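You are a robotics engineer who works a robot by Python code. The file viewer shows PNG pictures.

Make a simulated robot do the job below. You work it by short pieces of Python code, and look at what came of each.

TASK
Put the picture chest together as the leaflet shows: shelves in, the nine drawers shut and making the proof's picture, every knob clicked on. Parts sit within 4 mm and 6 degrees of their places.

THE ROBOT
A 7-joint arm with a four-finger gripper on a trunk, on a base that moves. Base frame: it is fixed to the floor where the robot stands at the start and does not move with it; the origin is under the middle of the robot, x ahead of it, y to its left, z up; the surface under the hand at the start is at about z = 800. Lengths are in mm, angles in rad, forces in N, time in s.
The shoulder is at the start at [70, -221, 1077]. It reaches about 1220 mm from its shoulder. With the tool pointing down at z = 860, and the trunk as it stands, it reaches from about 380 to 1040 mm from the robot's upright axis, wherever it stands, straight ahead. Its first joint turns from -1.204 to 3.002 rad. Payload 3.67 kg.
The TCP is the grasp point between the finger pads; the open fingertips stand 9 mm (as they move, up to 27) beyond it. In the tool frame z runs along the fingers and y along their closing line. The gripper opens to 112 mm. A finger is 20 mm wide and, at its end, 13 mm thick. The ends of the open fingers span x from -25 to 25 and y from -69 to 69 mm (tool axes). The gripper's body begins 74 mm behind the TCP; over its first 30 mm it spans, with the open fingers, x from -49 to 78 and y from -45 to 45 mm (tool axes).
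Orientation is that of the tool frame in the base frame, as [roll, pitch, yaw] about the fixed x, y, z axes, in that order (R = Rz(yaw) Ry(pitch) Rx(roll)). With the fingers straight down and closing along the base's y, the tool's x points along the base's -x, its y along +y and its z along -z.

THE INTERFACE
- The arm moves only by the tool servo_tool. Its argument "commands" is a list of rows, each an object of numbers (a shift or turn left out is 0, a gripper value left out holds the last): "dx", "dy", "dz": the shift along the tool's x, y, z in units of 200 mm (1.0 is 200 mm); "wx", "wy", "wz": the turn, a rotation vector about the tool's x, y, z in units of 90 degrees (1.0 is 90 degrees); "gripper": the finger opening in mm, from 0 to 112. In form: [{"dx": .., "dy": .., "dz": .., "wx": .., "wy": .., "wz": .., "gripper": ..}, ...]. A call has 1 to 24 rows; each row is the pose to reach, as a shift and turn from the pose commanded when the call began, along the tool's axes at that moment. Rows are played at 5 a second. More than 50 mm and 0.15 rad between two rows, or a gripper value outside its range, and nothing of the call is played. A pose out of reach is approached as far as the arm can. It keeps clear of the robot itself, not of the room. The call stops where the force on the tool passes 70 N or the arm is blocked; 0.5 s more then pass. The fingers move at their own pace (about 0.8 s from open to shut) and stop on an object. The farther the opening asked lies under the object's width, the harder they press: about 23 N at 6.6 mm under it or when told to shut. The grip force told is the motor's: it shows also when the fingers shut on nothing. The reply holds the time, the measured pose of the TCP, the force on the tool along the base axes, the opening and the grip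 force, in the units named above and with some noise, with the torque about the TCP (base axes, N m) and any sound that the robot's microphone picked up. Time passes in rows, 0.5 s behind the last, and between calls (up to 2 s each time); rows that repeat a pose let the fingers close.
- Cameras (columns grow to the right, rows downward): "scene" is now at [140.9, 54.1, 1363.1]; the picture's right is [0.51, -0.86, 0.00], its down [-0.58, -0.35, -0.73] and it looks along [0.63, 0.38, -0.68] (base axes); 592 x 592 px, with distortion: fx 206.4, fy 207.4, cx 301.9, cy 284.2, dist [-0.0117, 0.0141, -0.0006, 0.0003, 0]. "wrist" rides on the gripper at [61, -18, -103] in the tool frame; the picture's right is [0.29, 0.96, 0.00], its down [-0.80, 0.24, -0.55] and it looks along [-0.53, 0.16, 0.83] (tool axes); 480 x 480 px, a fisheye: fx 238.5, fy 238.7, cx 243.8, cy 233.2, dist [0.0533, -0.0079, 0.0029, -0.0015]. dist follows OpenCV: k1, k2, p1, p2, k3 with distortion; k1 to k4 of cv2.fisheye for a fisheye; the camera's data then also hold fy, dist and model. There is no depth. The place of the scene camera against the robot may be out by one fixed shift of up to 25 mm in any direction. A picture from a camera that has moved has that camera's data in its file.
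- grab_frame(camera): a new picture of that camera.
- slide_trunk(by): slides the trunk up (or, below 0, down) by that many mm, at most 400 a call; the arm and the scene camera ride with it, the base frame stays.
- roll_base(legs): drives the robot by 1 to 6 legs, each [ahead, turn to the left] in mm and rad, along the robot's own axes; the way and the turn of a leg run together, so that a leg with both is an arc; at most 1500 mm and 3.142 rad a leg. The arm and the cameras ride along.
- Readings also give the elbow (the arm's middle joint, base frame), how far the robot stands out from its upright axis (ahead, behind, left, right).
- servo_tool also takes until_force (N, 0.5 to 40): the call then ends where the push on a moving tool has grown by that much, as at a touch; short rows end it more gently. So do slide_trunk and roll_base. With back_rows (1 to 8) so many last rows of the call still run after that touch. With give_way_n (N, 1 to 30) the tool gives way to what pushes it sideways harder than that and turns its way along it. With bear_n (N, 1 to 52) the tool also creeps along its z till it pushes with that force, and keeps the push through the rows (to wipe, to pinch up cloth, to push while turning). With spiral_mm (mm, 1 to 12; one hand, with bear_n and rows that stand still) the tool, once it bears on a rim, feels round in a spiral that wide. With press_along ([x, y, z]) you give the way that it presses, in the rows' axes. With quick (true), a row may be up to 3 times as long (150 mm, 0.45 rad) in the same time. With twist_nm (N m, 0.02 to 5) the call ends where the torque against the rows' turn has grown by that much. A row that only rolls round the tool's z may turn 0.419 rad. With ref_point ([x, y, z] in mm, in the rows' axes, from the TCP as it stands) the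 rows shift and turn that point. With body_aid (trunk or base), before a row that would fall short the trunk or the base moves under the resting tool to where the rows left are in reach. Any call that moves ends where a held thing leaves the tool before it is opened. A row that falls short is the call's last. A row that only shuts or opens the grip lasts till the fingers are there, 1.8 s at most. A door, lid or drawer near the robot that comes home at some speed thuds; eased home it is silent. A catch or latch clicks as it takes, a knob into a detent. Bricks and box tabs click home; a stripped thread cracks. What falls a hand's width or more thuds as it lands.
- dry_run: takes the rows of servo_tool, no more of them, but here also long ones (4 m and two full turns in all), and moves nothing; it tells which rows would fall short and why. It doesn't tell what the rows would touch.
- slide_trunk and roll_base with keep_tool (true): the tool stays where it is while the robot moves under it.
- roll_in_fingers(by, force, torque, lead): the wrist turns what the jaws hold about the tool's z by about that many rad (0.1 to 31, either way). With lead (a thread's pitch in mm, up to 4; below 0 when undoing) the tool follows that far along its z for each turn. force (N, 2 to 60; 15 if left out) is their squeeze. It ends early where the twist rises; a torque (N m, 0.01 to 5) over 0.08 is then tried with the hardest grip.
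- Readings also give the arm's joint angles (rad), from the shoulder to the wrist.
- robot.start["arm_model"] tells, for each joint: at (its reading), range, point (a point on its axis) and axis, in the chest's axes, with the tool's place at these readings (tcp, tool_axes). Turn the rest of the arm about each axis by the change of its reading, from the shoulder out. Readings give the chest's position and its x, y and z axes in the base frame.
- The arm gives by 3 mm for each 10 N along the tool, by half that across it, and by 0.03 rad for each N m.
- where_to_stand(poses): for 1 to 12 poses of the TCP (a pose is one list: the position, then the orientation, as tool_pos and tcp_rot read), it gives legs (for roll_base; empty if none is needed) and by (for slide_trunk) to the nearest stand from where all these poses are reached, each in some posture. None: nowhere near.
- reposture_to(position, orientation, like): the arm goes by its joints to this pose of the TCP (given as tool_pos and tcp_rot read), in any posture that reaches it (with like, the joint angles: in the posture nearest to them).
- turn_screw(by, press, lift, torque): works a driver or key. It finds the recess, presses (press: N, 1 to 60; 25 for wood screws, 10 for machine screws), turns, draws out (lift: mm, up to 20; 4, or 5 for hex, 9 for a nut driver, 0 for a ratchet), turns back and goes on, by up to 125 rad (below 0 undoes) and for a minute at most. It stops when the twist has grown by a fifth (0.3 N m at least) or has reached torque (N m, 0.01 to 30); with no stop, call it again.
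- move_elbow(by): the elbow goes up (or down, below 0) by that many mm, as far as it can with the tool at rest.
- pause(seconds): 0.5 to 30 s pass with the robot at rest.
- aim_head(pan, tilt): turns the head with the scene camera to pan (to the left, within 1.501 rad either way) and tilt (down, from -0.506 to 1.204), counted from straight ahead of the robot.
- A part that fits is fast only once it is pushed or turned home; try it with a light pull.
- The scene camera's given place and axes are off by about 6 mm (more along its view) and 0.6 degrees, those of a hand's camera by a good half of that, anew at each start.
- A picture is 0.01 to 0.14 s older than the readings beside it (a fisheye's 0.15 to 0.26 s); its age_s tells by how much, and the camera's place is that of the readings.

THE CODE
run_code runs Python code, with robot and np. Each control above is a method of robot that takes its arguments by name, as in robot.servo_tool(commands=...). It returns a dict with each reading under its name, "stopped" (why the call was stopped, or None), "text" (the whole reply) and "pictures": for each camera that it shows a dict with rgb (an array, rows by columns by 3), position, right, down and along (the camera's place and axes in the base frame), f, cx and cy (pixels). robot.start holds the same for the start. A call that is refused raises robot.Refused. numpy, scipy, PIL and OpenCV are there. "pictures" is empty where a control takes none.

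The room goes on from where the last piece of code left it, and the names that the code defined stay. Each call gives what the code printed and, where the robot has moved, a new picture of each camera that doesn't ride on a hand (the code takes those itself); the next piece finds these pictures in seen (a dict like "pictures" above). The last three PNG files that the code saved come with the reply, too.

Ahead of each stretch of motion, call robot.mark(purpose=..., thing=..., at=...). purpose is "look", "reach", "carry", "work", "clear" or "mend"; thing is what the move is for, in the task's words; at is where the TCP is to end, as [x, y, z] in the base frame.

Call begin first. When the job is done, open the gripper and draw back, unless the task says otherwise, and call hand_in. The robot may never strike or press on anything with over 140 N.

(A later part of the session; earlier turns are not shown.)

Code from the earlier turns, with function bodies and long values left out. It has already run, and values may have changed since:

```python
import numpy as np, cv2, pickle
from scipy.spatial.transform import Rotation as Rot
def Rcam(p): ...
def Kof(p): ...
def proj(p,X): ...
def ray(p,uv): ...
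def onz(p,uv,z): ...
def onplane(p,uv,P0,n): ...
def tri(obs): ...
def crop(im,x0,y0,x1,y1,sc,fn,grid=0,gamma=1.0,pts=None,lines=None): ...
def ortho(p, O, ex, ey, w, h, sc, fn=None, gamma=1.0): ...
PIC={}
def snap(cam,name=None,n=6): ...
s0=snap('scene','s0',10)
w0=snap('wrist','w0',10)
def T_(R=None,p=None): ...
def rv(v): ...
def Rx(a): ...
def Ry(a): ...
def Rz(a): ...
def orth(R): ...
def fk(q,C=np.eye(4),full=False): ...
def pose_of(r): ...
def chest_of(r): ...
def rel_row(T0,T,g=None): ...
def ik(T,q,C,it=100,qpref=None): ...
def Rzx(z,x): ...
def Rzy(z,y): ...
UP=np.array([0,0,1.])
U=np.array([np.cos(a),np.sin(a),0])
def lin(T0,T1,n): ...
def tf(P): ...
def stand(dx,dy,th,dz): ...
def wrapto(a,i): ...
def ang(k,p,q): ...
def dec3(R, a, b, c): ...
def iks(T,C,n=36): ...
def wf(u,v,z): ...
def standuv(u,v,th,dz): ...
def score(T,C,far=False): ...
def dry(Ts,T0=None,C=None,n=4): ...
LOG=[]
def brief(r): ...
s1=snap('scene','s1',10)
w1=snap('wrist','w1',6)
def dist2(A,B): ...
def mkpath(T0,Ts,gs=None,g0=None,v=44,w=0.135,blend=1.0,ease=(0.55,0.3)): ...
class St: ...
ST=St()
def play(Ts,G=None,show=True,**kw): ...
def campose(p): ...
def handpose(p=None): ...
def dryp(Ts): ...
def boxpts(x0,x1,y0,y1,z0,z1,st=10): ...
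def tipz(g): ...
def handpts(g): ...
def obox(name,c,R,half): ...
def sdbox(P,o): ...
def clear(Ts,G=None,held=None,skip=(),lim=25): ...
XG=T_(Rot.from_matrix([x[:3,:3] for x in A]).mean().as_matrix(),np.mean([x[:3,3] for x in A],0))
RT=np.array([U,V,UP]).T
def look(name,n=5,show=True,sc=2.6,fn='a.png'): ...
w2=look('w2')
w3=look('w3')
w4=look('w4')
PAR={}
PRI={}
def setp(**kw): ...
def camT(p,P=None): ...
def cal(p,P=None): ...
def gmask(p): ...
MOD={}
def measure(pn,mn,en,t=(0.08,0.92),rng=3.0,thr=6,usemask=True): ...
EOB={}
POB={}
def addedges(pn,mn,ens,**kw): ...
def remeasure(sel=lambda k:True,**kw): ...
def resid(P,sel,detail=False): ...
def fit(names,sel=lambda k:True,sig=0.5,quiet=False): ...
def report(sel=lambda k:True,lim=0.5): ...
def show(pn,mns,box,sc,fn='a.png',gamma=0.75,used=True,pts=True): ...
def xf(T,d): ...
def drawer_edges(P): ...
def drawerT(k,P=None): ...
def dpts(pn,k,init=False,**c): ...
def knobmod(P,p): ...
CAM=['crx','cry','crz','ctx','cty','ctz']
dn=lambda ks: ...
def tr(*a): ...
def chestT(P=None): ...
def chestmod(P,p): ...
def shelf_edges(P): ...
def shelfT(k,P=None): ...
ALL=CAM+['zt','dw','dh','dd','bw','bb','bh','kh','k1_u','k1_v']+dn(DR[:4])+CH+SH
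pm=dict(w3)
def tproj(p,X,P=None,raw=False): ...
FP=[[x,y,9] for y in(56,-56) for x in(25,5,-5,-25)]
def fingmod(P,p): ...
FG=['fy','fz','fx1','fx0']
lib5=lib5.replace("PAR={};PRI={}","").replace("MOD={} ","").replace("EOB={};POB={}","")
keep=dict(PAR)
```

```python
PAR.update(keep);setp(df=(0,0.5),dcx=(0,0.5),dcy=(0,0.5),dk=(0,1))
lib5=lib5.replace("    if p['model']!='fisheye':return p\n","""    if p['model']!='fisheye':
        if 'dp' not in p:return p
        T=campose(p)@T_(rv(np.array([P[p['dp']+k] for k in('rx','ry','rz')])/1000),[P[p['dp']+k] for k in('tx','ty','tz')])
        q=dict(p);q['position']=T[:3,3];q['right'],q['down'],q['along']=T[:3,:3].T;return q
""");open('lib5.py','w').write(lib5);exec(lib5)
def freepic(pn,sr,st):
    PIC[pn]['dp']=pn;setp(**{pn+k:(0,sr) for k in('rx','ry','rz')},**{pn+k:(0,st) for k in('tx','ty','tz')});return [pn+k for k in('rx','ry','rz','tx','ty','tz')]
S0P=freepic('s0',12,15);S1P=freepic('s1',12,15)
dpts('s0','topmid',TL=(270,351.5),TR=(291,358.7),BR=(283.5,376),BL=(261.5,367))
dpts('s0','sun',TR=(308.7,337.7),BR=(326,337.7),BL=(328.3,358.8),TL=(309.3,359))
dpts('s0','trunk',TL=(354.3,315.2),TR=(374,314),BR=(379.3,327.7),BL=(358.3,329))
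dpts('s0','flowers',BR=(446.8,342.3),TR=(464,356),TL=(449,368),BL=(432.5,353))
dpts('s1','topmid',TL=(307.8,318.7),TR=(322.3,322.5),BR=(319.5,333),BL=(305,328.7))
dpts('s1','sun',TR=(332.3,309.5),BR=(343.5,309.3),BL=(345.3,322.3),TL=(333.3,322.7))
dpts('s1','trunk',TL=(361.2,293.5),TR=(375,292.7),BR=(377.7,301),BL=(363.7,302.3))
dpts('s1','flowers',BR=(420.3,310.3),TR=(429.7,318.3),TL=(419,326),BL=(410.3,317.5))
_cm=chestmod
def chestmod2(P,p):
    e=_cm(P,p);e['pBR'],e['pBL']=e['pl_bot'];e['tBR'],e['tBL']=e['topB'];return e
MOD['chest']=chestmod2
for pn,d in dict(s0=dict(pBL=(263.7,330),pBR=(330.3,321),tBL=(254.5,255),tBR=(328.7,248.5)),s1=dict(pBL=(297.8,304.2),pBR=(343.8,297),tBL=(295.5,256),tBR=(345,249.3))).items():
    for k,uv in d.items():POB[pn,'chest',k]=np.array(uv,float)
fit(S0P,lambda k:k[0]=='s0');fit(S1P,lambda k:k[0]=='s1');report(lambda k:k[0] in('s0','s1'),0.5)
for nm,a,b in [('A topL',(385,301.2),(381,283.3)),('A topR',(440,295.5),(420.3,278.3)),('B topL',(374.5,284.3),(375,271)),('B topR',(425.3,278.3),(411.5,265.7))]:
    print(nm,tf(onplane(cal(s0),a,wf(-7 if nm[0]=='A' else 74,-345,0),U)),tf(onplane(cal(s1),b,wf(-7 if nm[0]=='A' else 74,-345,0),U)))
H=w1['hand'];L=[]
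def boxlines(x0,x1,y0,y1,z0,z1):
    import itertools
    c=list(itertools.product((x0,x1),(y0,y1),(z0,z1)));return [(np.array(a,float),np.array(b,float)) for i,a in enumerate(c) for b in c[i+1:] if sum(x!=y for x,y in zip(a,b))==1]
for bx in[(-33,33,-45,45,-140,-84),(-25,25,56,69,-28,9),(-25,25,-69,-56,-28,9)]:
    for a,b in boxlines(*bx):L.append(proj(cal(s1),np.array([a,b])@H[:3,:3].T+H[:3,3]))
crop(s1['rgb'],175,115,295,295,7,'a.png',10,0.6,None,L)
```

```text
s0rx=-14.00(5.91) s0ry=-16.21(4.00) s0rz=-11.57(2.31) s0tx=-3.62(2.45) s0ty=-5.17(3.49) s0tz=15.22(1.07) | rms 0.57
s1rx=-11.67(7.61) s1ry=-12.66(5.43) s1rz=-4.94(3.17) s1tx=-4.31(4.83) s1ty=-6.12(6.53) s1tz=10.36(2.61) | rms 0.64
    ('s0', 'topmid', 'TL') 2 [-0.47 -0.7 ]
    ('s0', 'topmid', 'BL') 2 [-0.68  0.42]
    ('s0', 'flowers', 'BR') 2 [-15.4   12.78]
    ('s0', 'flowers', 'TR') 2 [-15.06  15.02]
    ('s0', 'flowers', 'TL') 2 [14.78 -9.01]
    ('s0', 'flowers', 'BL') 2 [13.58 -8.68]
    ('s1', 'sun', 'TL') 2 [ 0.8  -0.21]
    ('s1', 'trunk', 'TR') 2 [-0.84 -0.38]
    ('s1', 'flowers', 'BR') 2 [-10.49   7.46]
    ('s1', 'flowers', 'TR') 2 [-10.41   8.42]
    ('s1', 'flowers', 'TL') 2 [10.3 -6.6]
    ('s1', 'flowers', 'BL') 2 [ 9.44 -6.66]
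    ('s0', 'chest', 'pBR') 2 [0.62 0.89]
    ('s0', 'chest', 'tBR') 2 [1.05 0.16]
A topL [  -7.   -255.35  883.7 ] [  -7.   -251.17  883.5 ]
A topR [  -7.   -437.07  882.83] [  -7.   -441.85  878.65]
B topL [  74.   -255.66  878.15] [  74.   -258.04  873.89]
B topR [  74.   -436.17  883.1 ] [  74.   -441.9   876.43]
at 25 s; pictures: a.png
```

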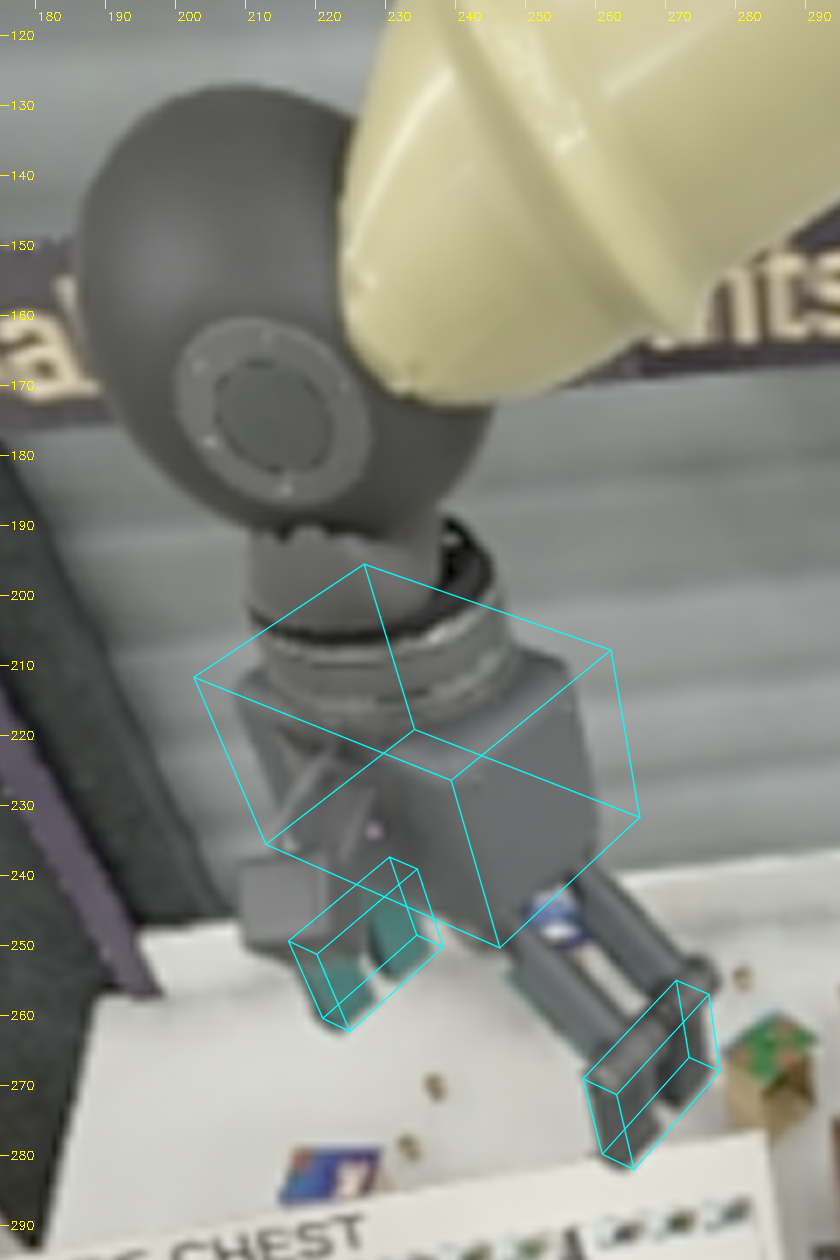

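```python
dpts('s0','flowers',BL=(446.8,342.3),TL=(464,356),TR=(449,368),BR=(432.5,353));dpts('s1','flowers',BL=(420.3,310.3),TL=(429.7,318.3),TR=(419,326),BR=(410.3,317.5))
fit(S0P,lambda k:k[0]=='s0');fit(S1P,lambda k:k[0]=='s1')
def uvR(a): return RT@Rz(np.radians(a))
def shelfgrasp(k,z):
    S=shelfT(k);return T_(Rzx(-UP,S[:3,1]),[S[0,3],S[1,3],z])
ST.cmd=handpose(w4)
Tg=shelfgrasp('A',914)
Ts,G=mkpath(ST.cmd,[Tg],[50],112,v=20)
robot.mark(purpose='reach',thing='shelf',at=shelfgrasp('A',878)[:3,3].tolist())
r=play(Ts,G);w5=look('w5')
```

```text
s0rx=-10.42(5.58) s0ry=-17.14(3.54) s0rz=-6.67(2.37) s0tx=-2.38(2.17) s0ty=-3.06(3.24) s0tz=14.91(1.11) | rms 0.65
s1rx=-7.69(6.99) s1ry=-14.94(4.81) s1rz=0.02(2.03) s1tx=-1.74(4.18) s1ty=-3.06(6.02) s1tz=10.95(2.37) | rms 0.50
{'clock': 26.9, 'stopped': None, 'force': [-0.1, -0.2, 0.6], 'moment': [0.01, -0.04, 0.0], 'grip_width': 50.0, 'grip_force': 0.1} 
  uvz [  -8.25 -348.81  913.  ] q [2.334, 1.471, 0.319, 1.822, 1.513, 1.077, -1.091] elbow [-396.61 -512.72 1367.  ]
   joints allow a turn about the tool's z of : [4.014, -1.92]
w5 hand-cmd [-2.04  0.65 -0.92] [-1.69  5.4   1.46] mrad
at 27 s; pictures: scene, a.png
```

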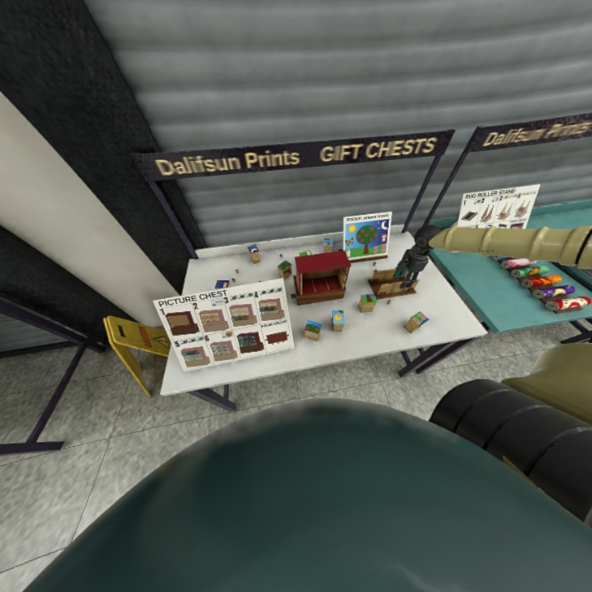

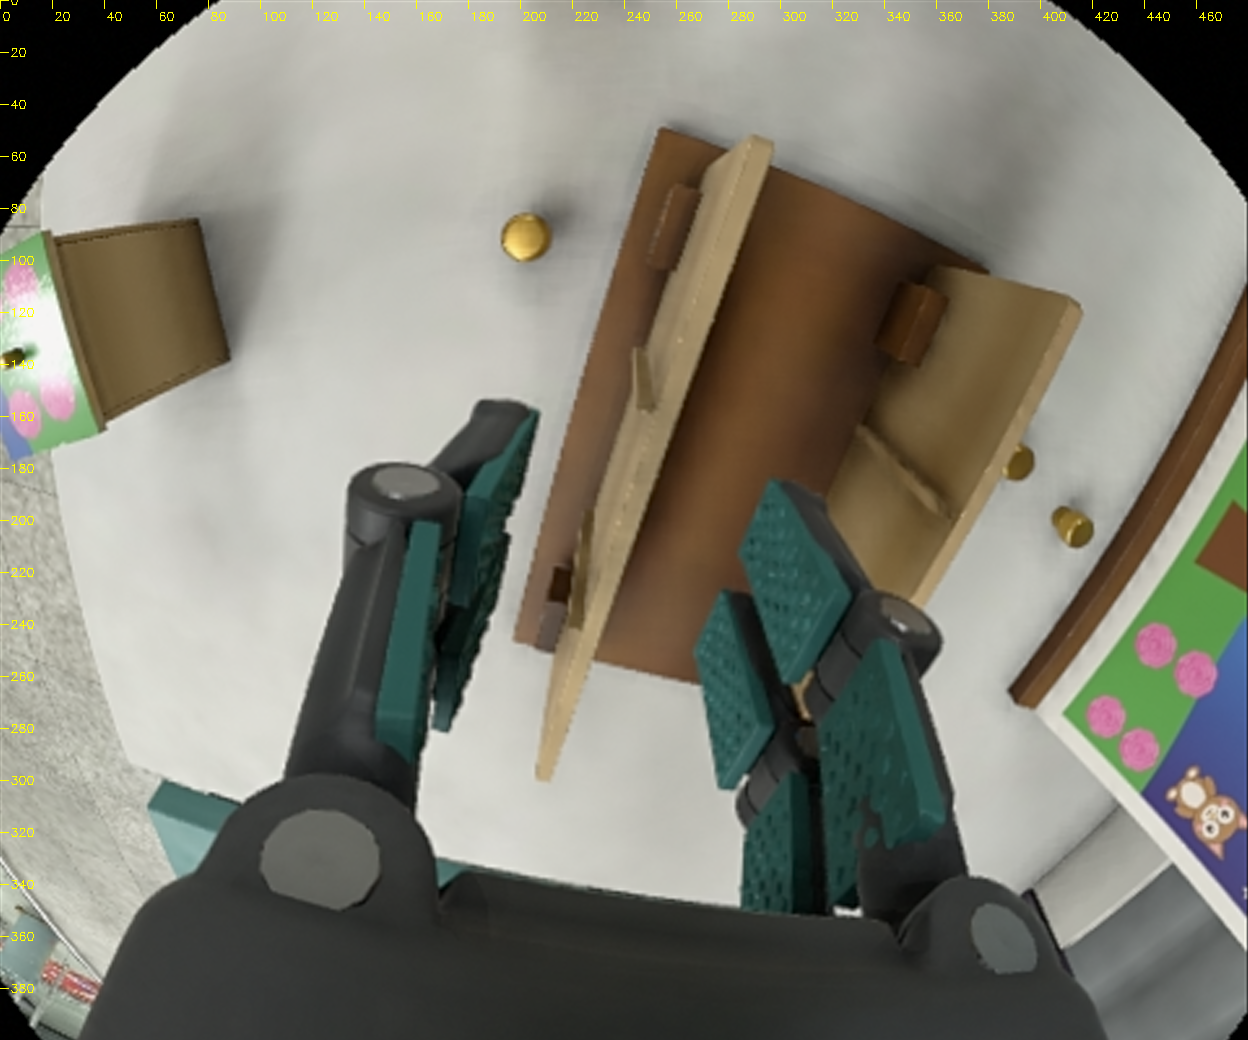

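```python
for i in range(4):
    r=robot.pause(seconds=0.5);H=handpose();D=np.linalg.inv(H)@pose_of(r)
    print(r['clock'],tf(r['tool_pos']),tf(H[:3,3]),Rot.from_matrix(D[:3,:3]).as_rotvec()*1000,r['force'],r['chest position'],r['joint angles'])
addedges('w5','A',[('frontp',.03,.97),('endL',.3,.7),('endR',.3,.7),('Lr',.1,.9)]);addedges('w5','B',[('frontp',.45,.97),('endL',.3,.7),'Lr'])
addedges('w5','flowers',['bot_b','eBR','eBL'],rng=2)
POB['w5','knobs','k1']=np.array([202.3,91.2])
remeasure(lambda k:k[0]=='w5',rng=4)
show('w5',['A','B'],(185,35,430,310),4.6,'a.png')
```

```text
27.4 [  -7.43 -347.81  913.4 ] [  -7.29 -348.1   913.53] [0.81 0.24 2.09] [-0.3, -0.1, -0.3] [-141.2, -4.4, 1348.0] [2.335, 1.471, 0.319, 1.827, 1.51, 1.079, -1.086]
27.9 [  -8.44 -348.4   914.8 ] [  -7.26 -346.41  915.91] [-1.06  0.45  1.46] [-0.4, 0.4, -0.1] [-142.8, -3.7, 1347.7] [2.334, 1.47, 0.319, 1.826, 1.511, 1.079, -1.087]
28.5 [  -8.53 -348.2   914.7 ] [  -7.44 -346.13  915.7 ] [-1.09  0.29  1.33] [-0.6, -0.7, 0.6] [-145.1, -2.4, 1349.5] [2.332, 1.471, 0.319, 1.82, 1.515, 1.073, -1.094]
29.0 [  -8.36 -347.68  914.1 ] [  -6.31 -348.3   914.98] [-0.07 -0.39  1.77] [0.3, 0.1, 0.1] [-145.6, -1.9, 1349.4] [2.33, 1.471, 0.319, 1.817, 1.518, 1.072, -1.098]
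at 29 s; pictures: scene, a.png
```

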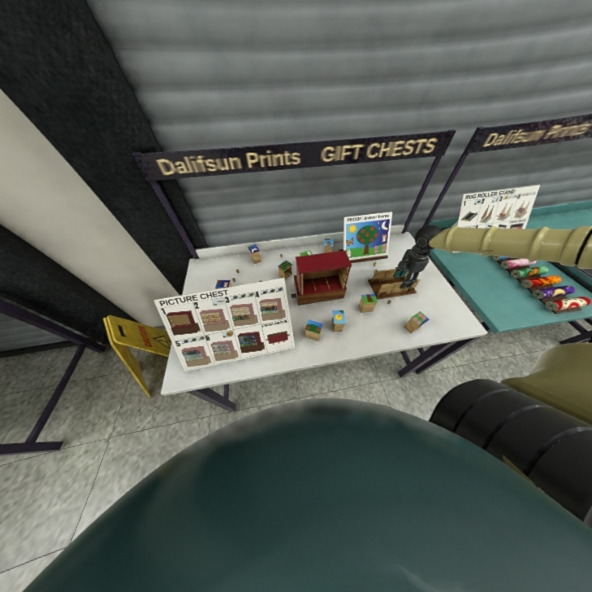

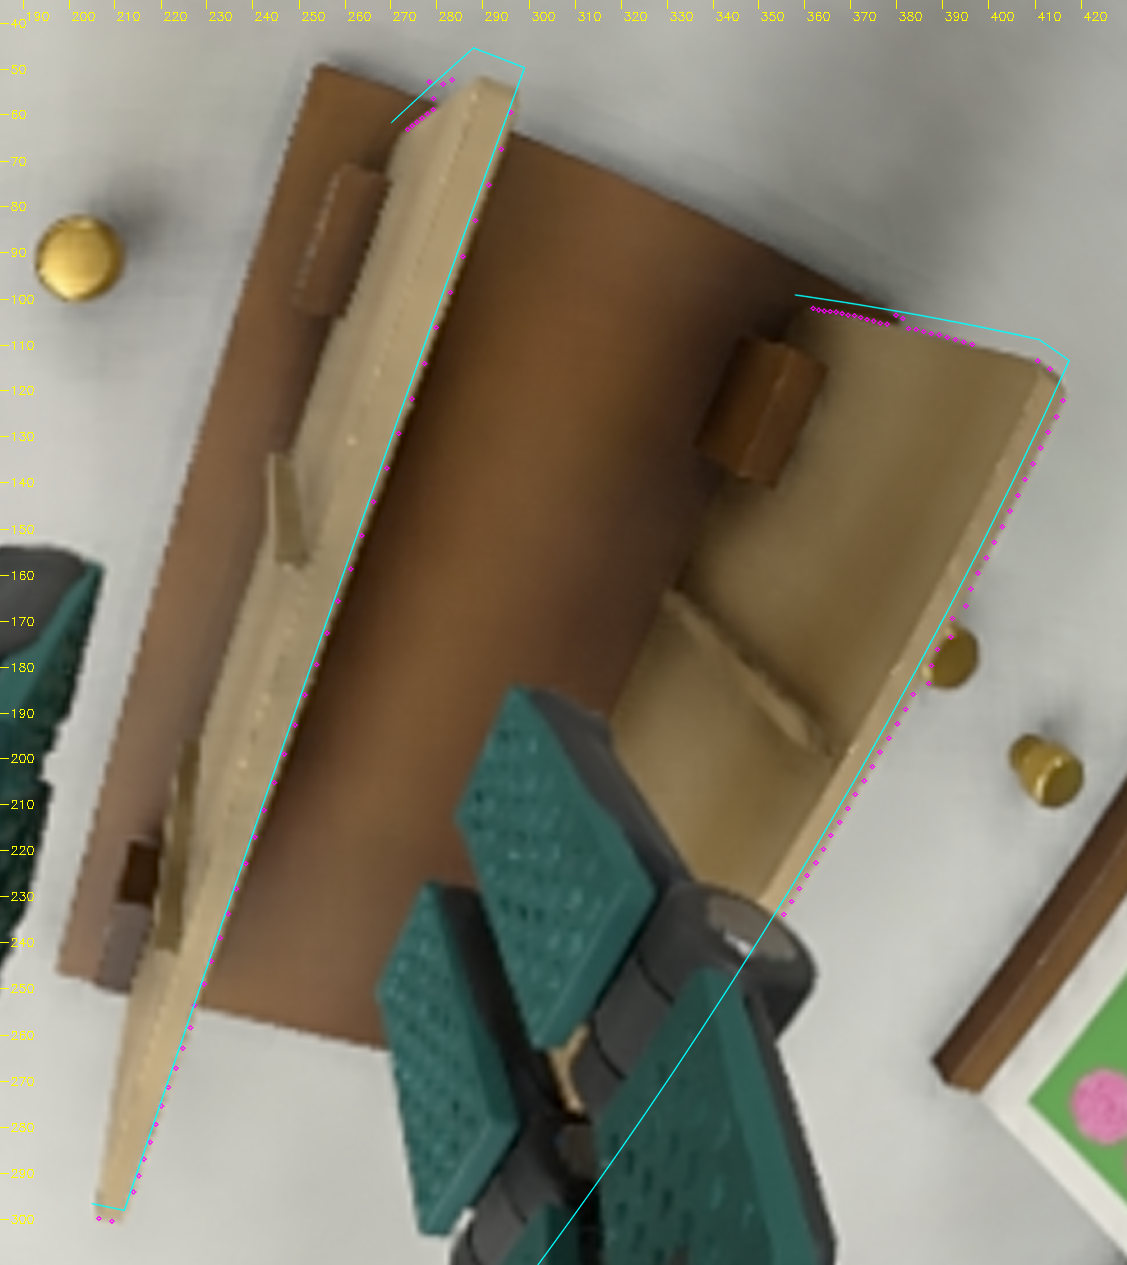

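```python
print([ (x['clock'],x['chest position']) for x in LOG])
for i in range(8):
    r=robot.pause(seconds=0.5);H=handpose();D=np.linalg.inv(H)@pose_of(r)
    print(r['clock'],tf(r['tool_pos']),tf(H[:3,3]),Rot.from_matrix(RT.T@H[:3,:3]@Rzx(-UP,[0,1,0]).T).as_rotvec()*1000,r['chest position'],r['chest axes'][2],r['robot x, y, heading'])
```

```text
[(11.1, [-147.3, -0.2, 1076.3]), (15.5, [-146.6, -0.1, 1343.0]), (17.1, [-146.5, -0.1, 1342.9]), (19.5, [-145.6, 0.8, 1347.0]), (21.1, [-145.3, -0.7, 1347.6]), (24.9, [-136.1, -10.0, 1348.9]), (26.9, [-142.2, -4.1, 1348.7])]
29.5 [  -8.25 -348.17  914.  ] [  -6.21 -348.79  914.88] [ 4.36 -1.45 14.31] [-142.9, -2.8, 1348.6] [0.0022, -0.0016, 1.0] [-148.3, -0.3, 0.856]
30.0 [  -8.27 -347.89  914.4 ] [  -6.21 -348.54  915.2 ] [ 4.   -1.54 14.55] [-143.2, -3.1, 1348.5] [0.0029, -0.0022, 1.0] [-148.3, -0.3, 0.856]
30.5 [  -8.64 -347.07  913.9 ] [  -6.25 -348.01  915.52] [ 3.71 -1.7  14.65] [-143.5, -2.9, 1348.5] [0.0027, -0.0021, 1.0] [-148.3, -0.3, 0.856]
31.0 [  -8.73 -346.86  913.9 ] [  -6.26 -347.86  915.52] [ 3.71 -1.7  14.65] [-144.4, -1.6, 1348.2] [0.0019, -0.0014, 1.0] [-148.3, -0.3, 0.856]
31.5 [  -8.79 -346.94  913.7 ] [  -6.33 -347.92  915.31] [ 3.94 -1.62 14.63] [-145.6, -0.6, 1348.7] [0.0012, -0.0008, 1.0] [-148.3, -0.3, 0.856]
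32.0 [  -8.76 -347.22  913.5 ] [  -6.32 -348.18  915.1 ] [ 4.11 -1.56 14.56] [-145.7, -0.5, 1348.7] [0.0012, -0.0007, 1.0] [-148.3, -0.3, 0.856]
32.5 [  -8.74 -347.51  913.4 ] [  -6.3  -348.46  914.99] [ 4.18 -1.53 14.44] [-144.2, -0.5, 1348.4] [0.0016, -0.0011, 1.0] [-148.3, -0.3, 0.856]
33.0 [  -8.59 -347.49  913.5 ] [  -6.22 -348.54  915.2 ] [ 4.02 -1.56 14.49] [-144.1, -2.2, 1348.4] [0.0022, -0.0016, 1.0] [-148.3, -0.3, 0.856]
at 33 s; pictures: scene
```

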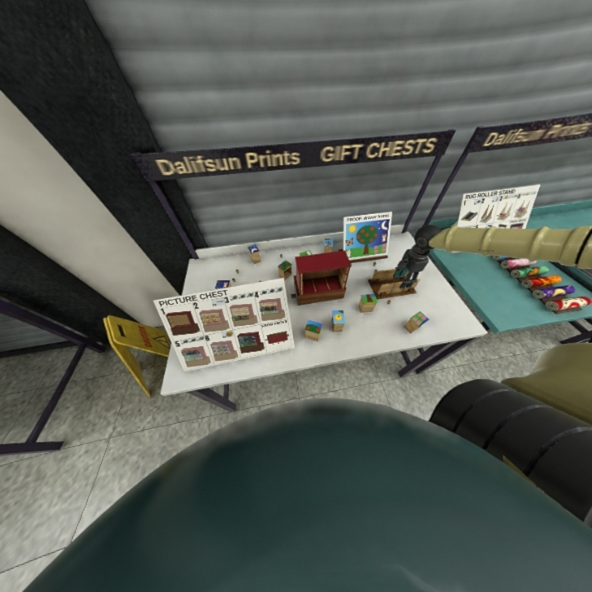

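```python
ST.r=r
w6=look('w6',show=False)
for k in list(EOB):
    if k[0]=='w5':EOB[('w6',)+k[1:]]=dict(kw=EOB[k]['kw'],pts=None);del EOB[k]
POB.pop(('w5','knobs','k1'))
crop(w6['rgb'],185,35,430,310,4.6,'b.png',10,0.75)
DP=[]
for pn in['w2','w3','w4']:DP+=freepic(pn,2,1.2)
POBw={k:v for k,v in POB.items() if k[1]=='fing'}
for k,v in POBw.items():del POB[k];POB[('w1',)+k[1:]]=v
for k in list(EOB):
    if k[0] in('w0','w1') and k[2] in('topL','topF'):del EOB[k]
wsel=lambda k:k[0][0]=='w'
for it,rg in enumerate([6,3,2.5]):
    remeasure(lambda k:k[0]=='w6',rng=rg);fit([k for k in ALL if k not in('zp','sd')]+FG+DP,wsel,quiet=it<2)
report(wsel,0.6)
print(np.linalg.inv(w6['hand'])@camT(w6))
show('w6',['A','B','knobs'],(185,35,430,310),4.6,'a.png')
```

```text
crx=-11.58(1.49) cry=8.92(1.29) crz=1.02(0.94) ctx=1.91(0.20) cty=-4.19(0.34) ctz=1.90(0.70) zt=798.02(1.33) dw=58.73(0.21) dh=45.45(0.17) dd=78.00(0.41) bw=55.44(0.28) bb=2.23(0.17) bh=37.62(0.42) kh=12.07(1.56) k1_u=-54.79(0.36) k1_v=-294.34(0.45) topmid_u=-149.05(0.50) topmid_v=82.75(0.54) topmid_a=-118.28(0.18) sun_u=-123.98(0.46) sun_v=-25.03(0.63) sun_a=-7.81(0.19) trunk_u=-62.13(0.56) trunk_v=-176.51(0.97) trunk_a=-93.83(0.30) flowers_u=-187.16(0.74) flowers_v=-342.07(0.42) flowers_a=111.58(0.25) c_u=5.05(1.27) c_v=12.65(0.59) c_a=0.37(0.16) pw=109.92(0.37) p0=-0.15(0.98) zf=886.62(2.10) wo=101.31(0.42) wi=94.28(0.38) wl=88.68(0.51) zc=1021.51(2.38) ztop=1035.00(1.79) wt=101.59(0.54) dtop=75.29(2.21) ov=2.00(2.00) D=75.14(2.08) sw=184.53(1.32) st=5.57(0.18) sz=881.38(1.26) A_u=-6.17(0.24) A_v=-349.80(0.57) A_a=0.45(0.10) B_u=75.41(0.81) B_v=-348.80(0.57) B_a=0.48(0.15) A_t=-0.55(0.35) B_t=0.52(0.41) fy=55.98(0.26) fz=8.91(0.49) fx1=24.84(0.15) fx0=4.98(0.11) w2rx=0.93(1.47) w2ry=0.86(1.44) w2rz=-1.15(1.17) w2tx=-0.84(0.65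) w2ty=-0.31(0.61) w2tz=-0.48(0.59) w3rx=2.80(1.43) w3ry=-0.40(1.37) w3rz=1.28(1.16) w3tx=1.66(0.74) w3ty=2.19(0.49) w3tz=-1.05(0.50) w4rx=-0.76(1.63) w4ry=-0.00(1.25) w4rz=-0.31(1.15) w4tx=0.13(0.34) w4ty=2.30(0.39) w4tz=-0.09(0.32) | rms 0.11
    ('w3', 'chest', 'back') 34 mean -0.10 sd 0.60
    ('w0', 'topmid', 'TR') 2 [ 0.76 -0.83]
[[  0.29  -0.79  -0.54  64.04]
 [  0.96   0.24   0.17 -18.37]
 [ -0.01  -0.56   0.83 -97.08]
 [  0.     0.     0.     1.  ]]
at 33 s; pictures: b.png, a.png
```

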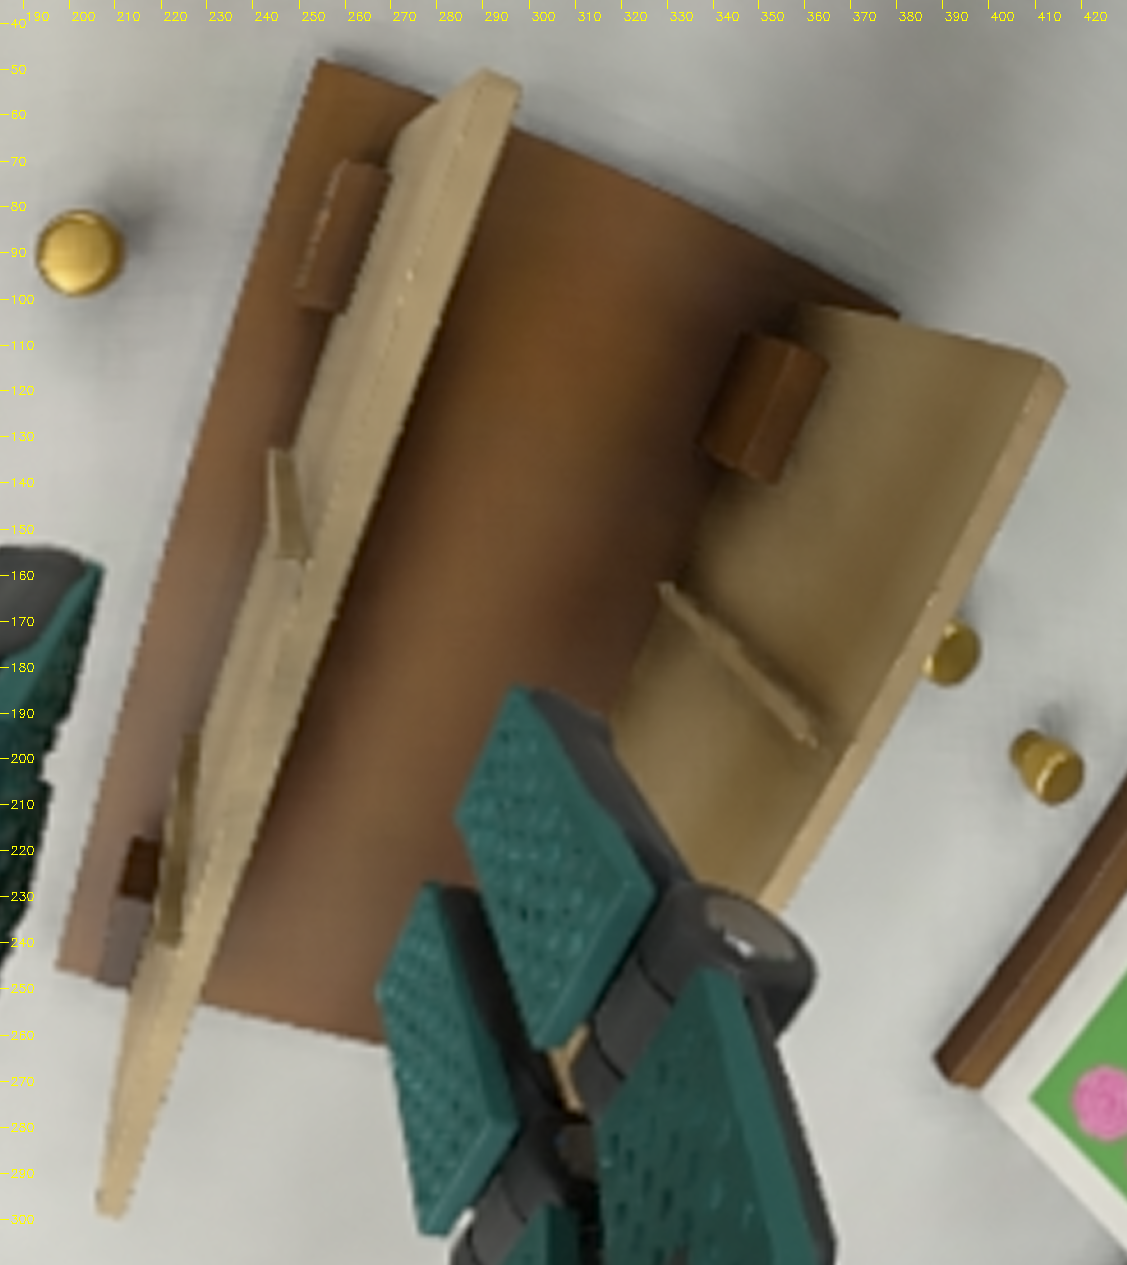

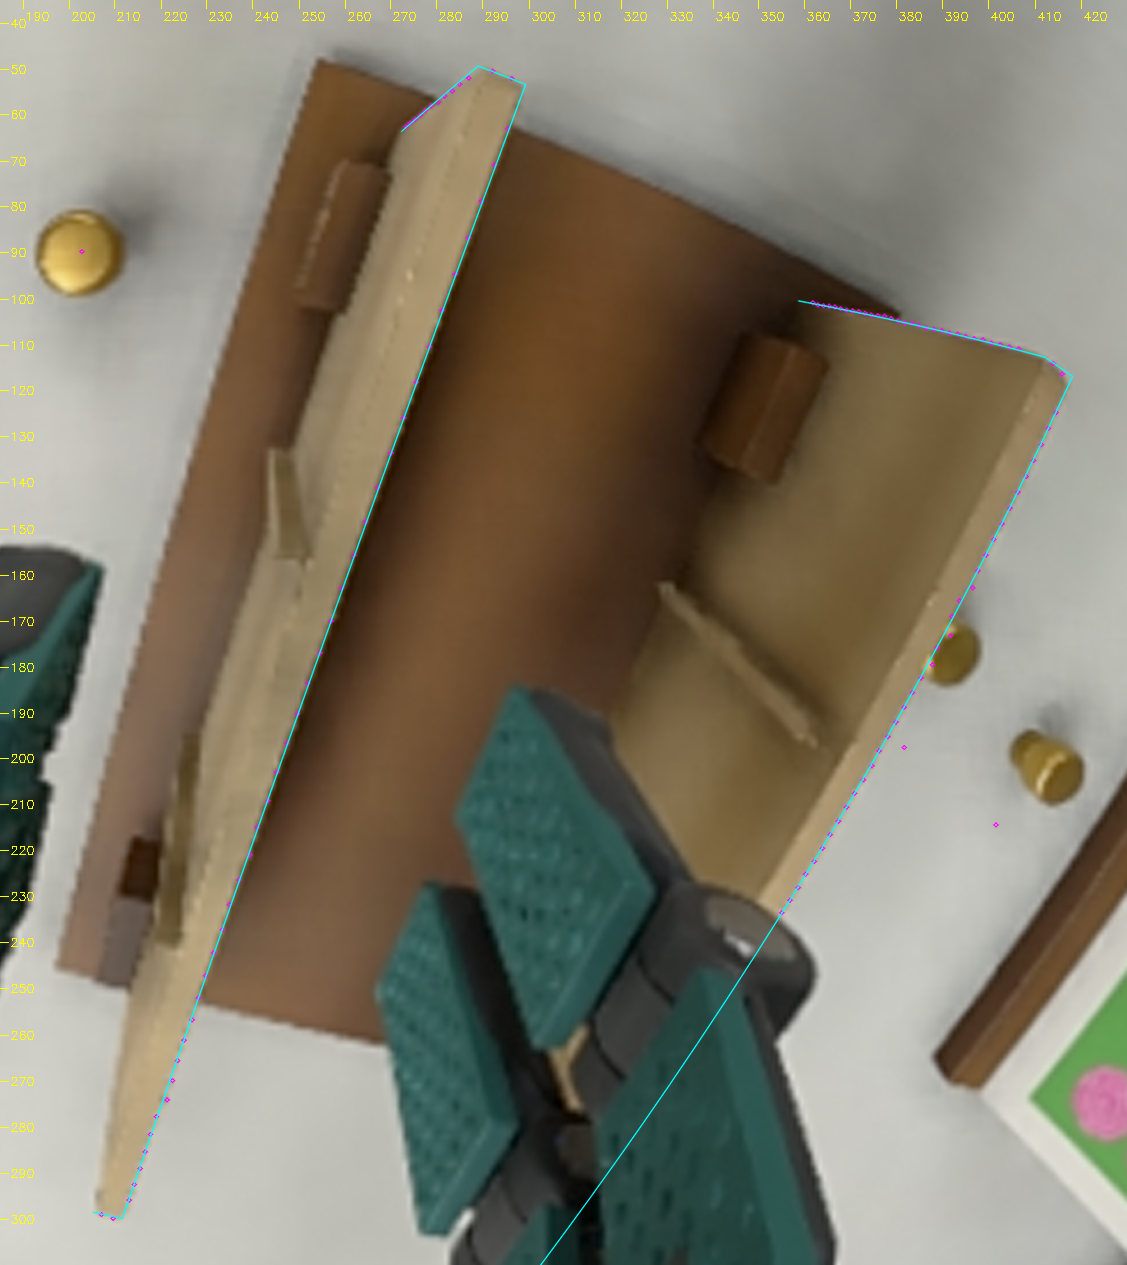

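```python
def d6(A,B):
    D=np.linalg.inv(A)@B;return np.r_[RT.T@(B[:3,3]-A[:3,3]),RT.T@A[:3,:3]@Rot.from_matrix(D[:3,:3]).as_rotvec()*1000]
chain=[w1['hand']];prev=[w1,w2,w3,w4];
for a,b in zip(prev,[w2,w3,w4,w5]): chain.append(chain[-1]@np.linalg.inv(a['hand'])@b['cmd'])
w1['read']=LOG[2];w0['read']=robot.start
for c,p in zip(chain+[chain[-1]],[w1,w2,w3,w4,w5,w6]):
    print('read-chain',d6(c,pose_of(p['read'])),' cam-chain',d6(c,p['hand']),' fk-chain',d6(c,fk(p['read']['joint angles'],chest_of(p['read'])))[:3])
```

```text
read-chain [-0.41  0.15 -0.36 -0.84 -0.45  0.8 ]  cam-chain [ 0.  0.  0. -0. -0.  0.]  fk-chain [-0.36 -0.75 -1.54]
read-chain [-0.    1.29  1.8  -4.59  4.    0.2 ]  cam-chain [ 0.04  2.09  1.78 -1.88  3.32 -1.21]  fk-chain [0.68 1.65 0.73]
read-chain [0.23 0.63 0.44 0.19 6.56 3.21]  cam-chain [-0.33  1.8   0.24  1.39  3.68  4.91]  fk-chain [ 0.68 -0.25 -0.13]
read-chain [ 1.73  2.68  1.42 -1.62  0.09  3.71]  cam-chain [ 2.09  1.81  1.26 -2.31 -1.67  3.08]  fk-chain [-1.09  1.15  0.03]
read-chain [ 1.05 -1.17  0.2   2.7  -3.19 -0.25]  cam-chain [ 2.79 -0.36  2.12  3.1  -3.28  1.61]  fk-chain [ 1.19 -1.96  1.37]
read-chain [ 0.71  0.15  0.7   1.7  -3.21 -0.25]  cam-chain [ 3.09 -0.9   2.4   1.71 -3.2   1.44]  fk-chain [ 0.85 -0.68  1.14]
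at 33 s; pictures: none, as the robot has not moved
```

```python
lib6=r'''
def blend(p):
    Hc=campose(p['raw'])@np.linalg.inv(XG);Hr=pose_of(p['read'])
    H=Hc.copy();H[:3,3]=0.3*Hc[:3,3]+0.7*Hr[:3,3]
    H[:3,:3]=Hc[:3,:3]@rv(0.3*Rot.from_matrix(Hc[:3,:3].T@Hr[:3,:3]).as_rotvec());return H
def dT(P,n): return T_(rv(np.array([P[n+k] for k in('rx','ry','rz')])/1000),[P[n+k] for k in('tx','ty','tz')])
def handT(p,P=None):
    P=PAR if P is None else P
    return p['hand']@dT(P,p['dp']) if 'dp' in p else p['hand']
def camT(p,P=None):
    P=PAR if P is None else P
    return handT(p,P)@XG@dT(P,'c')
def dpn(*pns): return [pn+k for pn in pns for k in('rx','ry','rz','tx','ty','tz')]
def look(name,n=5,show=True,sc=2.6,fn='a.png',wait=1.0):
    if wait: ST.r=robot.pause(seconds=wait)
    p=snap('wrist',name,n);p['raw']={k:p[k] for k in('position','right','down','along')};p['read']=ST.r;p['cmd']=ST.cmd.copy();p['hand']=blend(p);p['g']=ST.r['grip_width']
    freepic(name,1.2,0.7)
    if show:
        crop(p['rgb'],0,0,480,400,sc,fn,20,0.8)
    print(name,'hand',tf(p['hand'][:3,3]),'hand-cmd',d6(ST.cmd,p['hand']),'F',ST.r['force'],'g',ST.r['grip_width'])
    return p
def handpose(p=None):
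    if p is None:p=robot.grab_frame(camera='wrist')['pictures']['wrist']
    return blend(dict(raw=p,read=ST.r))
def fingmod(P,p): return xf(handT(p,P),{'f%d'%i:[x,y,P['fz']] for i,(y,x) in enumerate([(y,x) for y in(P['fy'],-P['fy']) for x in(P['fx1'],P['fx0'],-P['fx0'],-P['fx1'])])})
MOD['fing']=fingmod
'''
open('lib6.py','w').write(lib6);exec(lib6)
WP=['w0','w1','w2','w3','w4','w6']
for pn in WP:
    p=PIC[pn];p['raw']={k:p[k] for k in('position','right','down','along')}
A=[np.linalg.inv(pose_of(PIC[k]['read']))@campose(PIC[k]['raw']) for k in WP]
XG=T_(Rot.from_matrix([x[:3,:3] for x in A]).mean().as_matrix(),np.mean([x[:3,3] for x in A],0));print(XG[:3,3])
for pn in WP:
    p=PIC[pn];p['hand']=blend(p);freepic(pn,*((2,1.0) if pn in('w2','w3','w4') else (1.2,0.7)))
POB['w6','knobs','k1']=np.array([202.2,90.0])
A0=[k for k in ALL if k not in('zp','sd')]+FG
for it in range(2):
    fit(A0+dpn(*WP),wsel,quiet=it<1);remeasure(wsel)
report(wsel,0.6)
print((XG@dT(PAR,'c'))[:3,3]);print(np.linalg.inv(handT(w6))@shelfT('A'))
```

```text
[  60.97  -18.9  -101.14]
crx=-9.59(1.62) cry=8.83(1.47) crz=1.68(0.98) ctx=1.31(0.23) cty=-4.43(0.35) ctz=1.74(0.70) zt=796.13(1.39) dw=58.83(0.21) dh=45.56(0.17) dd=78.23(0.42) bw=55.57(0.28) bb=2.21(0.17) bh=37.70(0.42) kh=15.19(1.47) k1_u=-56.43(0.57) k1_v=-293.05(0.64) topmid_u=-149.40(0.58) topmid_v=82.17(0.58) topmid_a=-118.36(0.19) sun_u=-124.31(0.56) sun_v=-25.90(0.60) sun_a=-7.86(0.19) trunk_u=-62.55(0.66) trunk_v=-177.69(0.89) trunk_a=-93.82(0.30) flowers_u=-189.31(0.92) flowers_v=-340.58(0.69) flowers_a=111.66(0.25) c_u=4.92(1.30) c_v=11.76(0.59) c_a=0.35(0.16) pw=110.11(0.38) p0=-0.09(0.98) zf=884.52(2.13) wo=101.43(0.43) wi=94.39(0.39) wl=88.88(0.51) zc=1020.34(2.40) ztop=1032.55(1.83) wt=102.04(0.56) dtop=77.14(2.28) ov=2.00(2.00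) D=75.52(2.07) sw=182.44(1.30) st=5.50(0.18) sz=881.55(1.34) A_u=-8.17(0.58) A_v=-347.72(0.82) A_a=0.38(0.11) B_u=72.46(0.97) B_v=-346.83(0.83) B_a=0.40(0.16) A_t=-0.51(0.35) B_t=0.66(0.42) fy=56.02(0.26) fz=8.90(0.49) fx1=24.84(0.14) fx0=4.98(0.11) w0rx=-0.05(1.08) w0ry=-0.18(1.06) w0rz=-0.28(1.15) w0tx=0.02(0.56) w0ty=-0.00(0.55) w0tz=-0.10(0.59) w1rx=0.09(1.08) w1ry=-0.81(1.06) w1rz=-0.38(1.15) w1tx=-0.42(0.56) w1ty=0.02(0.55) w1tz=-0.40(0.59) w2rx=-0.95(1.44) w2ry=0.69(1.56) w2rz=-0.64(1.27) w2tx=0.26(0.54) w2ty=-0.87(0.60) w2tz=0.73(0.63) w3rx=0.31(1.44) w3ry=2.47(1.48) w3rz=0.63(1.19) w3tx=0.15(0.51) w3ty=1.74(0.63) w3tz=-0.69(0.56) w4rx=0.47(1.45) w4ry=-0.69(1.68) w4rz=-0.16(1.19) w4tx=-1.28(0.59) w4ty=-0.70(0.55) w4tz=0.41(0.54) w6rx=-0.09(1.08) w6ry=-0.14(1.14) w6rz=0.24(1.04) w6tx=0.44(0.55) w6ty=0.11(0.52) w6tz=0.30(0.49) | rms 0.10
    ('w3', 'chest', 'back') 34 mean -0.11 sd 0.63
    ('w4', 'B', 'Rr') 23 mean -0.08 sd 0.69
    ('w0', 'topmid', 'TR') 2 [ 0.62 -0.72]
[ 63.95 -18.43 -97.23]
[[-0.01  1.    0.   -0.58]
 [ 1.    0.01 -0.01 -0.21]
 [-0.01  0.   -1.   32.09]
 [ 0.    0.    0.    1.  ]]
at 33 s; pictures: none, as the robot has not moved
```

```python
ST.cmd=handT(w6)
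Tg=shelfgrasp('A',PAR['sz']+0.5)
Ts,G=mkpath(ST.cmd,[Tg],[22],50,v=12)
Ts+=[Tg];G+=[0]
robot.mark(purpose='reach',thing='shelf',at=Tg[:3,3].tolist())
r=play(Ts,G);w7=look('w7')
```

```text
{'clock': 35.1, 'stopped': None, 'force': [0.7, 0.7, 0.0], 'moment': [0.04, 0.01, -0.03], 'grip_width': 5.4, 'grip_force': 21.1} 
  uvz [  -8.17 -348.23  883.4 ] q [2.239, 1.407, 0.307, 1.791, 1.539, 0.967, -1.077] elbow [-372.8  -503.96 1381.2 ]
   joints allow a turn about the tool's z of : [4.014, -1.92]
w7 hand [  -8.19 -348.11  883.57] hand-cmd [-0.02 -0.39  1.51 -2.87  1.34  0.71] F [0.9, -0.2, -0.3] g 5.4
at 36 s; pictures: scene, a.png
```

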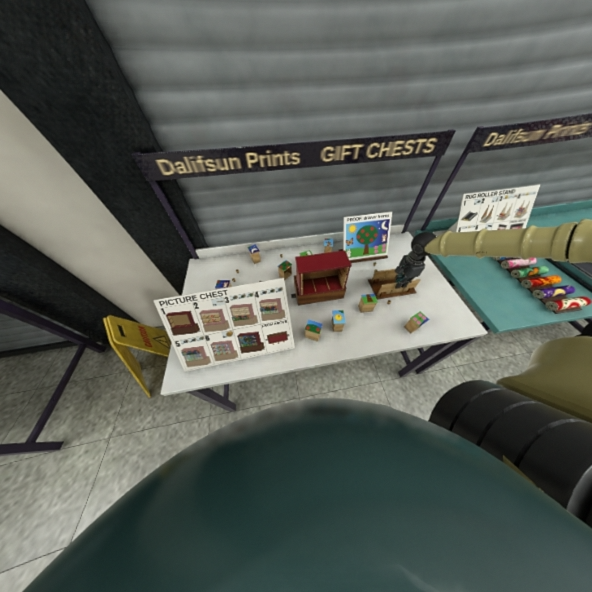

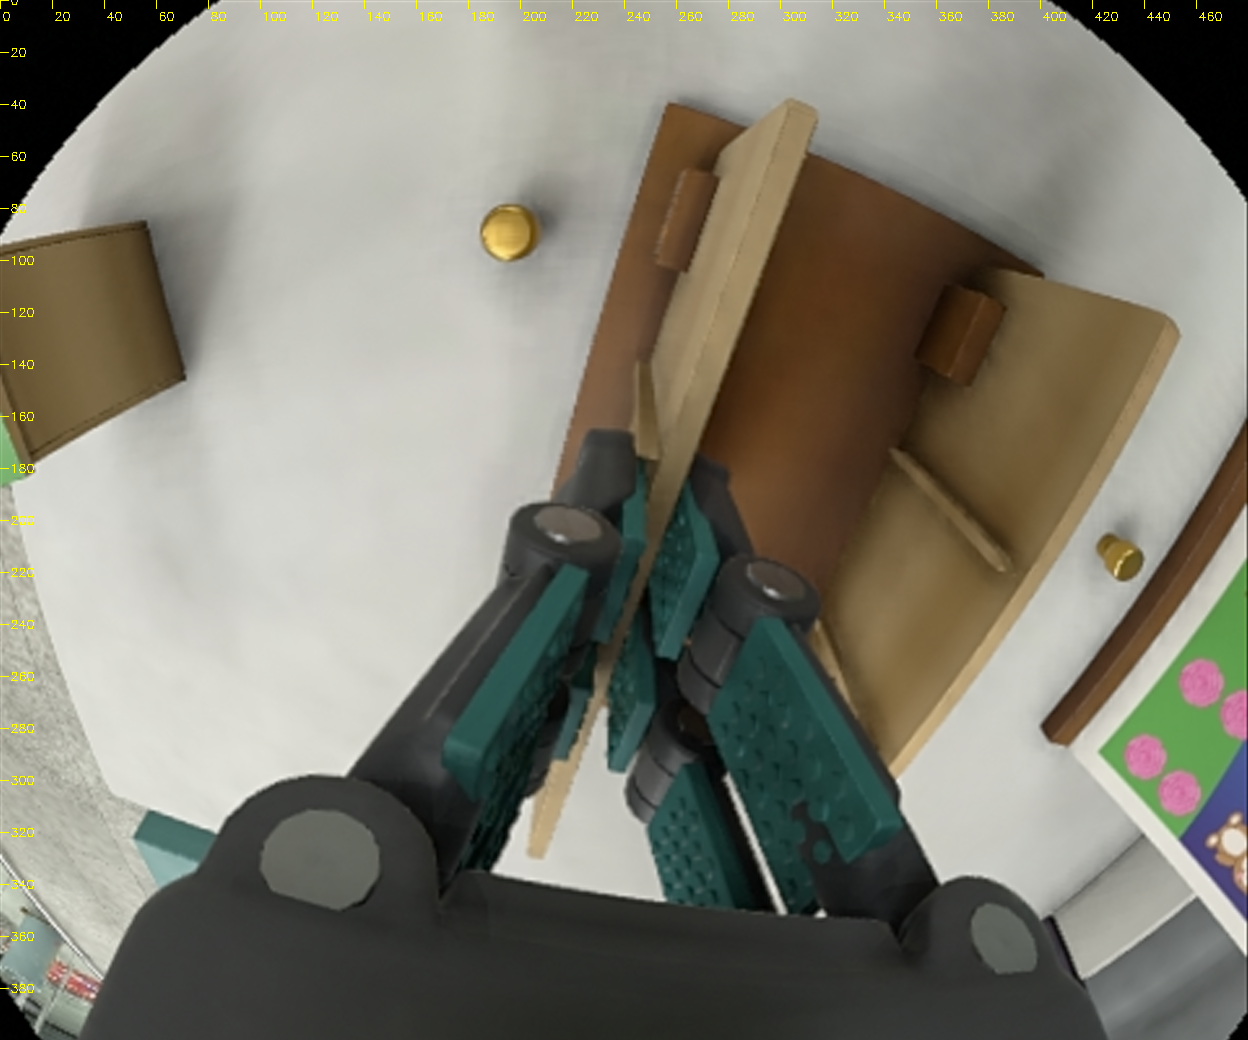

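```python
def heldmod(n,base,edges):
    setp(**{n+k:(0,s) for k,s in dict(rx=15,ry=15,rz=15,tx=3,ty=3,tz=3).items()});BASE[n]=base.copy()
    MOD[n]=lambda P,p:xf(handT(p,P)@BASE[n]@dT(P,n),edges(P))
    return dpn(n)
BASE={}
def heldT(n): return BASE[n]@dT(PAR,n)
hA=heldmod('hA',T_(np.array([[0,1,0],[1,0,0],[0,0,-1.]]),[0,0,2]),shelf_edges)
PRI['hAtx']=(0,0.3);PRI['hAry']=(0,5);PRI['hArz']=(0,3)
addedges('w7','hA',[('frontp',.62,.97),('frontp',.62,.97),('endL',.3,.7),('endR',.3,.7),('Lr',.1,.9)]);addedges('w7','B',[('frontp',.35,.97),('endL',.3,.7),'Lr']);addedges('w7','flowers',['bot_b','eBL'],rng=2)
POB['w7','knobs','k1']=np.array([196.2,89.5])
WP.append('w7')
for it,rg in enumerate([6,3,2.5]):
    remeasure(lambda k:k[0]=='w7',rng=rg);fit(A0+hA+dpn(*WP),wsel,quiet=it<2)
report(wsel,0.6);print(heldT('hA'))
show('w7',['hA','B','knobs'],(175,25,465,345),4,'a.png')
```

```text
crx=-9.92(1.50) cry=8.73(1.42) crz=1.54(0.95) ctx=1.32(0.22) cty=-4.47(0.34) ctz=1.74(0.67) zt=796.60(1.27) dw=58.79(0.20) dh=45.52(0.16) dd=78.13(0.39) bw=55.54(0.28) bb=2.22(0.16) bh=37.66(0.42) kh=14.70(1.30) k1_u=-56.24(0.46) k1_v=-293.22(0.53) topmid_u=-149.37(0.55) topmid_v=82.13(0.57) topmid_a=-118.35(0.19) sun_u=-124.29(0.51) sun_v=-25.85(0.56) sun_a=-7.85(0.19) trunk_u=-62.55(0.59) trunk_v=-177.54(0.81) trunk_a=-93.81(0.30) flowers_u=-189.01(0.83) flowers_v=-340.69(0.59) flowers_a=111.68(0.24) c_u=4.85(1.27) c_v=11.80(0.56) c_a=0.35(0.16) pw=110.03(0.36) p0=-0.10(0.98) zf=884.97(2.07) wo=101.36(0.42) wi=94.33(0.38) wl=88.79(0.50) zc=1020.56(2.38) ztop=1032.70(1.81) wt=102.01(0.56) dtop=77.24(2.27) ov=2.00(2.00) D=75.41(2.07) sw=182.66(1.08) st=5.36(0.15) sz=881.65(1.08) A_u=-7.94(0.47) A_v=-347.83(0.65) A_a=0.39(0.11) B_u=72.78(0.80) B_v=-346.89(0.66) B_a=0.43(0.14) A_t=-0.37(0.33) B_t=0.85(0.39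) fy=56.02(0.24) fz=8.90(0.49) fx1=24.84(0.14) fx0=4.98(0.11) hArx=-8.92(7.83) hAry=-1.07(4.15) hArz=-1.11(2.33) hAtx=-0.01(0.22) hAty=-0.00(0.64) hAtz=-0.16(0.95) w0rx=0.01(1.08) w0ry=-0.19(1.06) w0rz=-0.26(1.15) w0tx=0.00(0.55) w0ty=-0.06(0.55) w0tz=-0.11(0.59) w1rx=0.15(1.08) w1ry=-0.82(1.06) w1rz=-0.37(1.15) w1tx=-0.43(0.56) w1ty=-0.03(0.55) w1tz=-0.41(0.59) w2rx=-0.91(1.42) w2ry=0.73(1.55) w2rz=-0.65(1.25) w2tx=0.26(0.53) w2ty=-0.87(0.59) w2tz=0.64(0.61) w3rx=0.20(1.43) w3ry=2.54(1.47) w3rz=0.56(1.16) w3tx=0.10(0.48) w3ty=1.82(0.60) w3tz=-0.89(0.52) w4rx=0.54(1.43) w4ry=-0.72(1.66) w4rz=-0.56(1.05) w4tx=-1.29(0.48) w4ty=-0.49(0.46) w4tz=0.17(0.48) w6rx=-0.05(1.06) w6ry=-0.16(1.13) w6rz=-0.11(0.89) w6tx=0.41(0.44) w6ty=0.27(0.43) w6tz=0.09(0.41) w7rx=-0.19(1.14) w7ry=-0.07(1.14) w7rz=0.59(0.92) w7tx=0.11(0.44) w7ty=-0.24(0.44) w7tz=0.49(0.43) | rms 0.09
    ('w3', 'chest', 'back') 34 mean -0.11 sd 0.63
    ('w4', 'B', 'Rr') 23 mean -0.07 sd 0.68
    ('w6', 'B', 'endL') 2 [0.23 0.89]
    ('w7', 'B', 'endL') 2 [0.48 1.31]
    ('w0', 'topmid', 'TR') 2 [ 0.62 -0.72]
[[-0.    1.    0.01 -0.  ]
 [ 1.    0.   -0.   -0.01]
 [-0.    0.01 -1.    2.16]
 [ 0.    0.    0.    1.  ]]
at 36 s; pictures: a.png
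```

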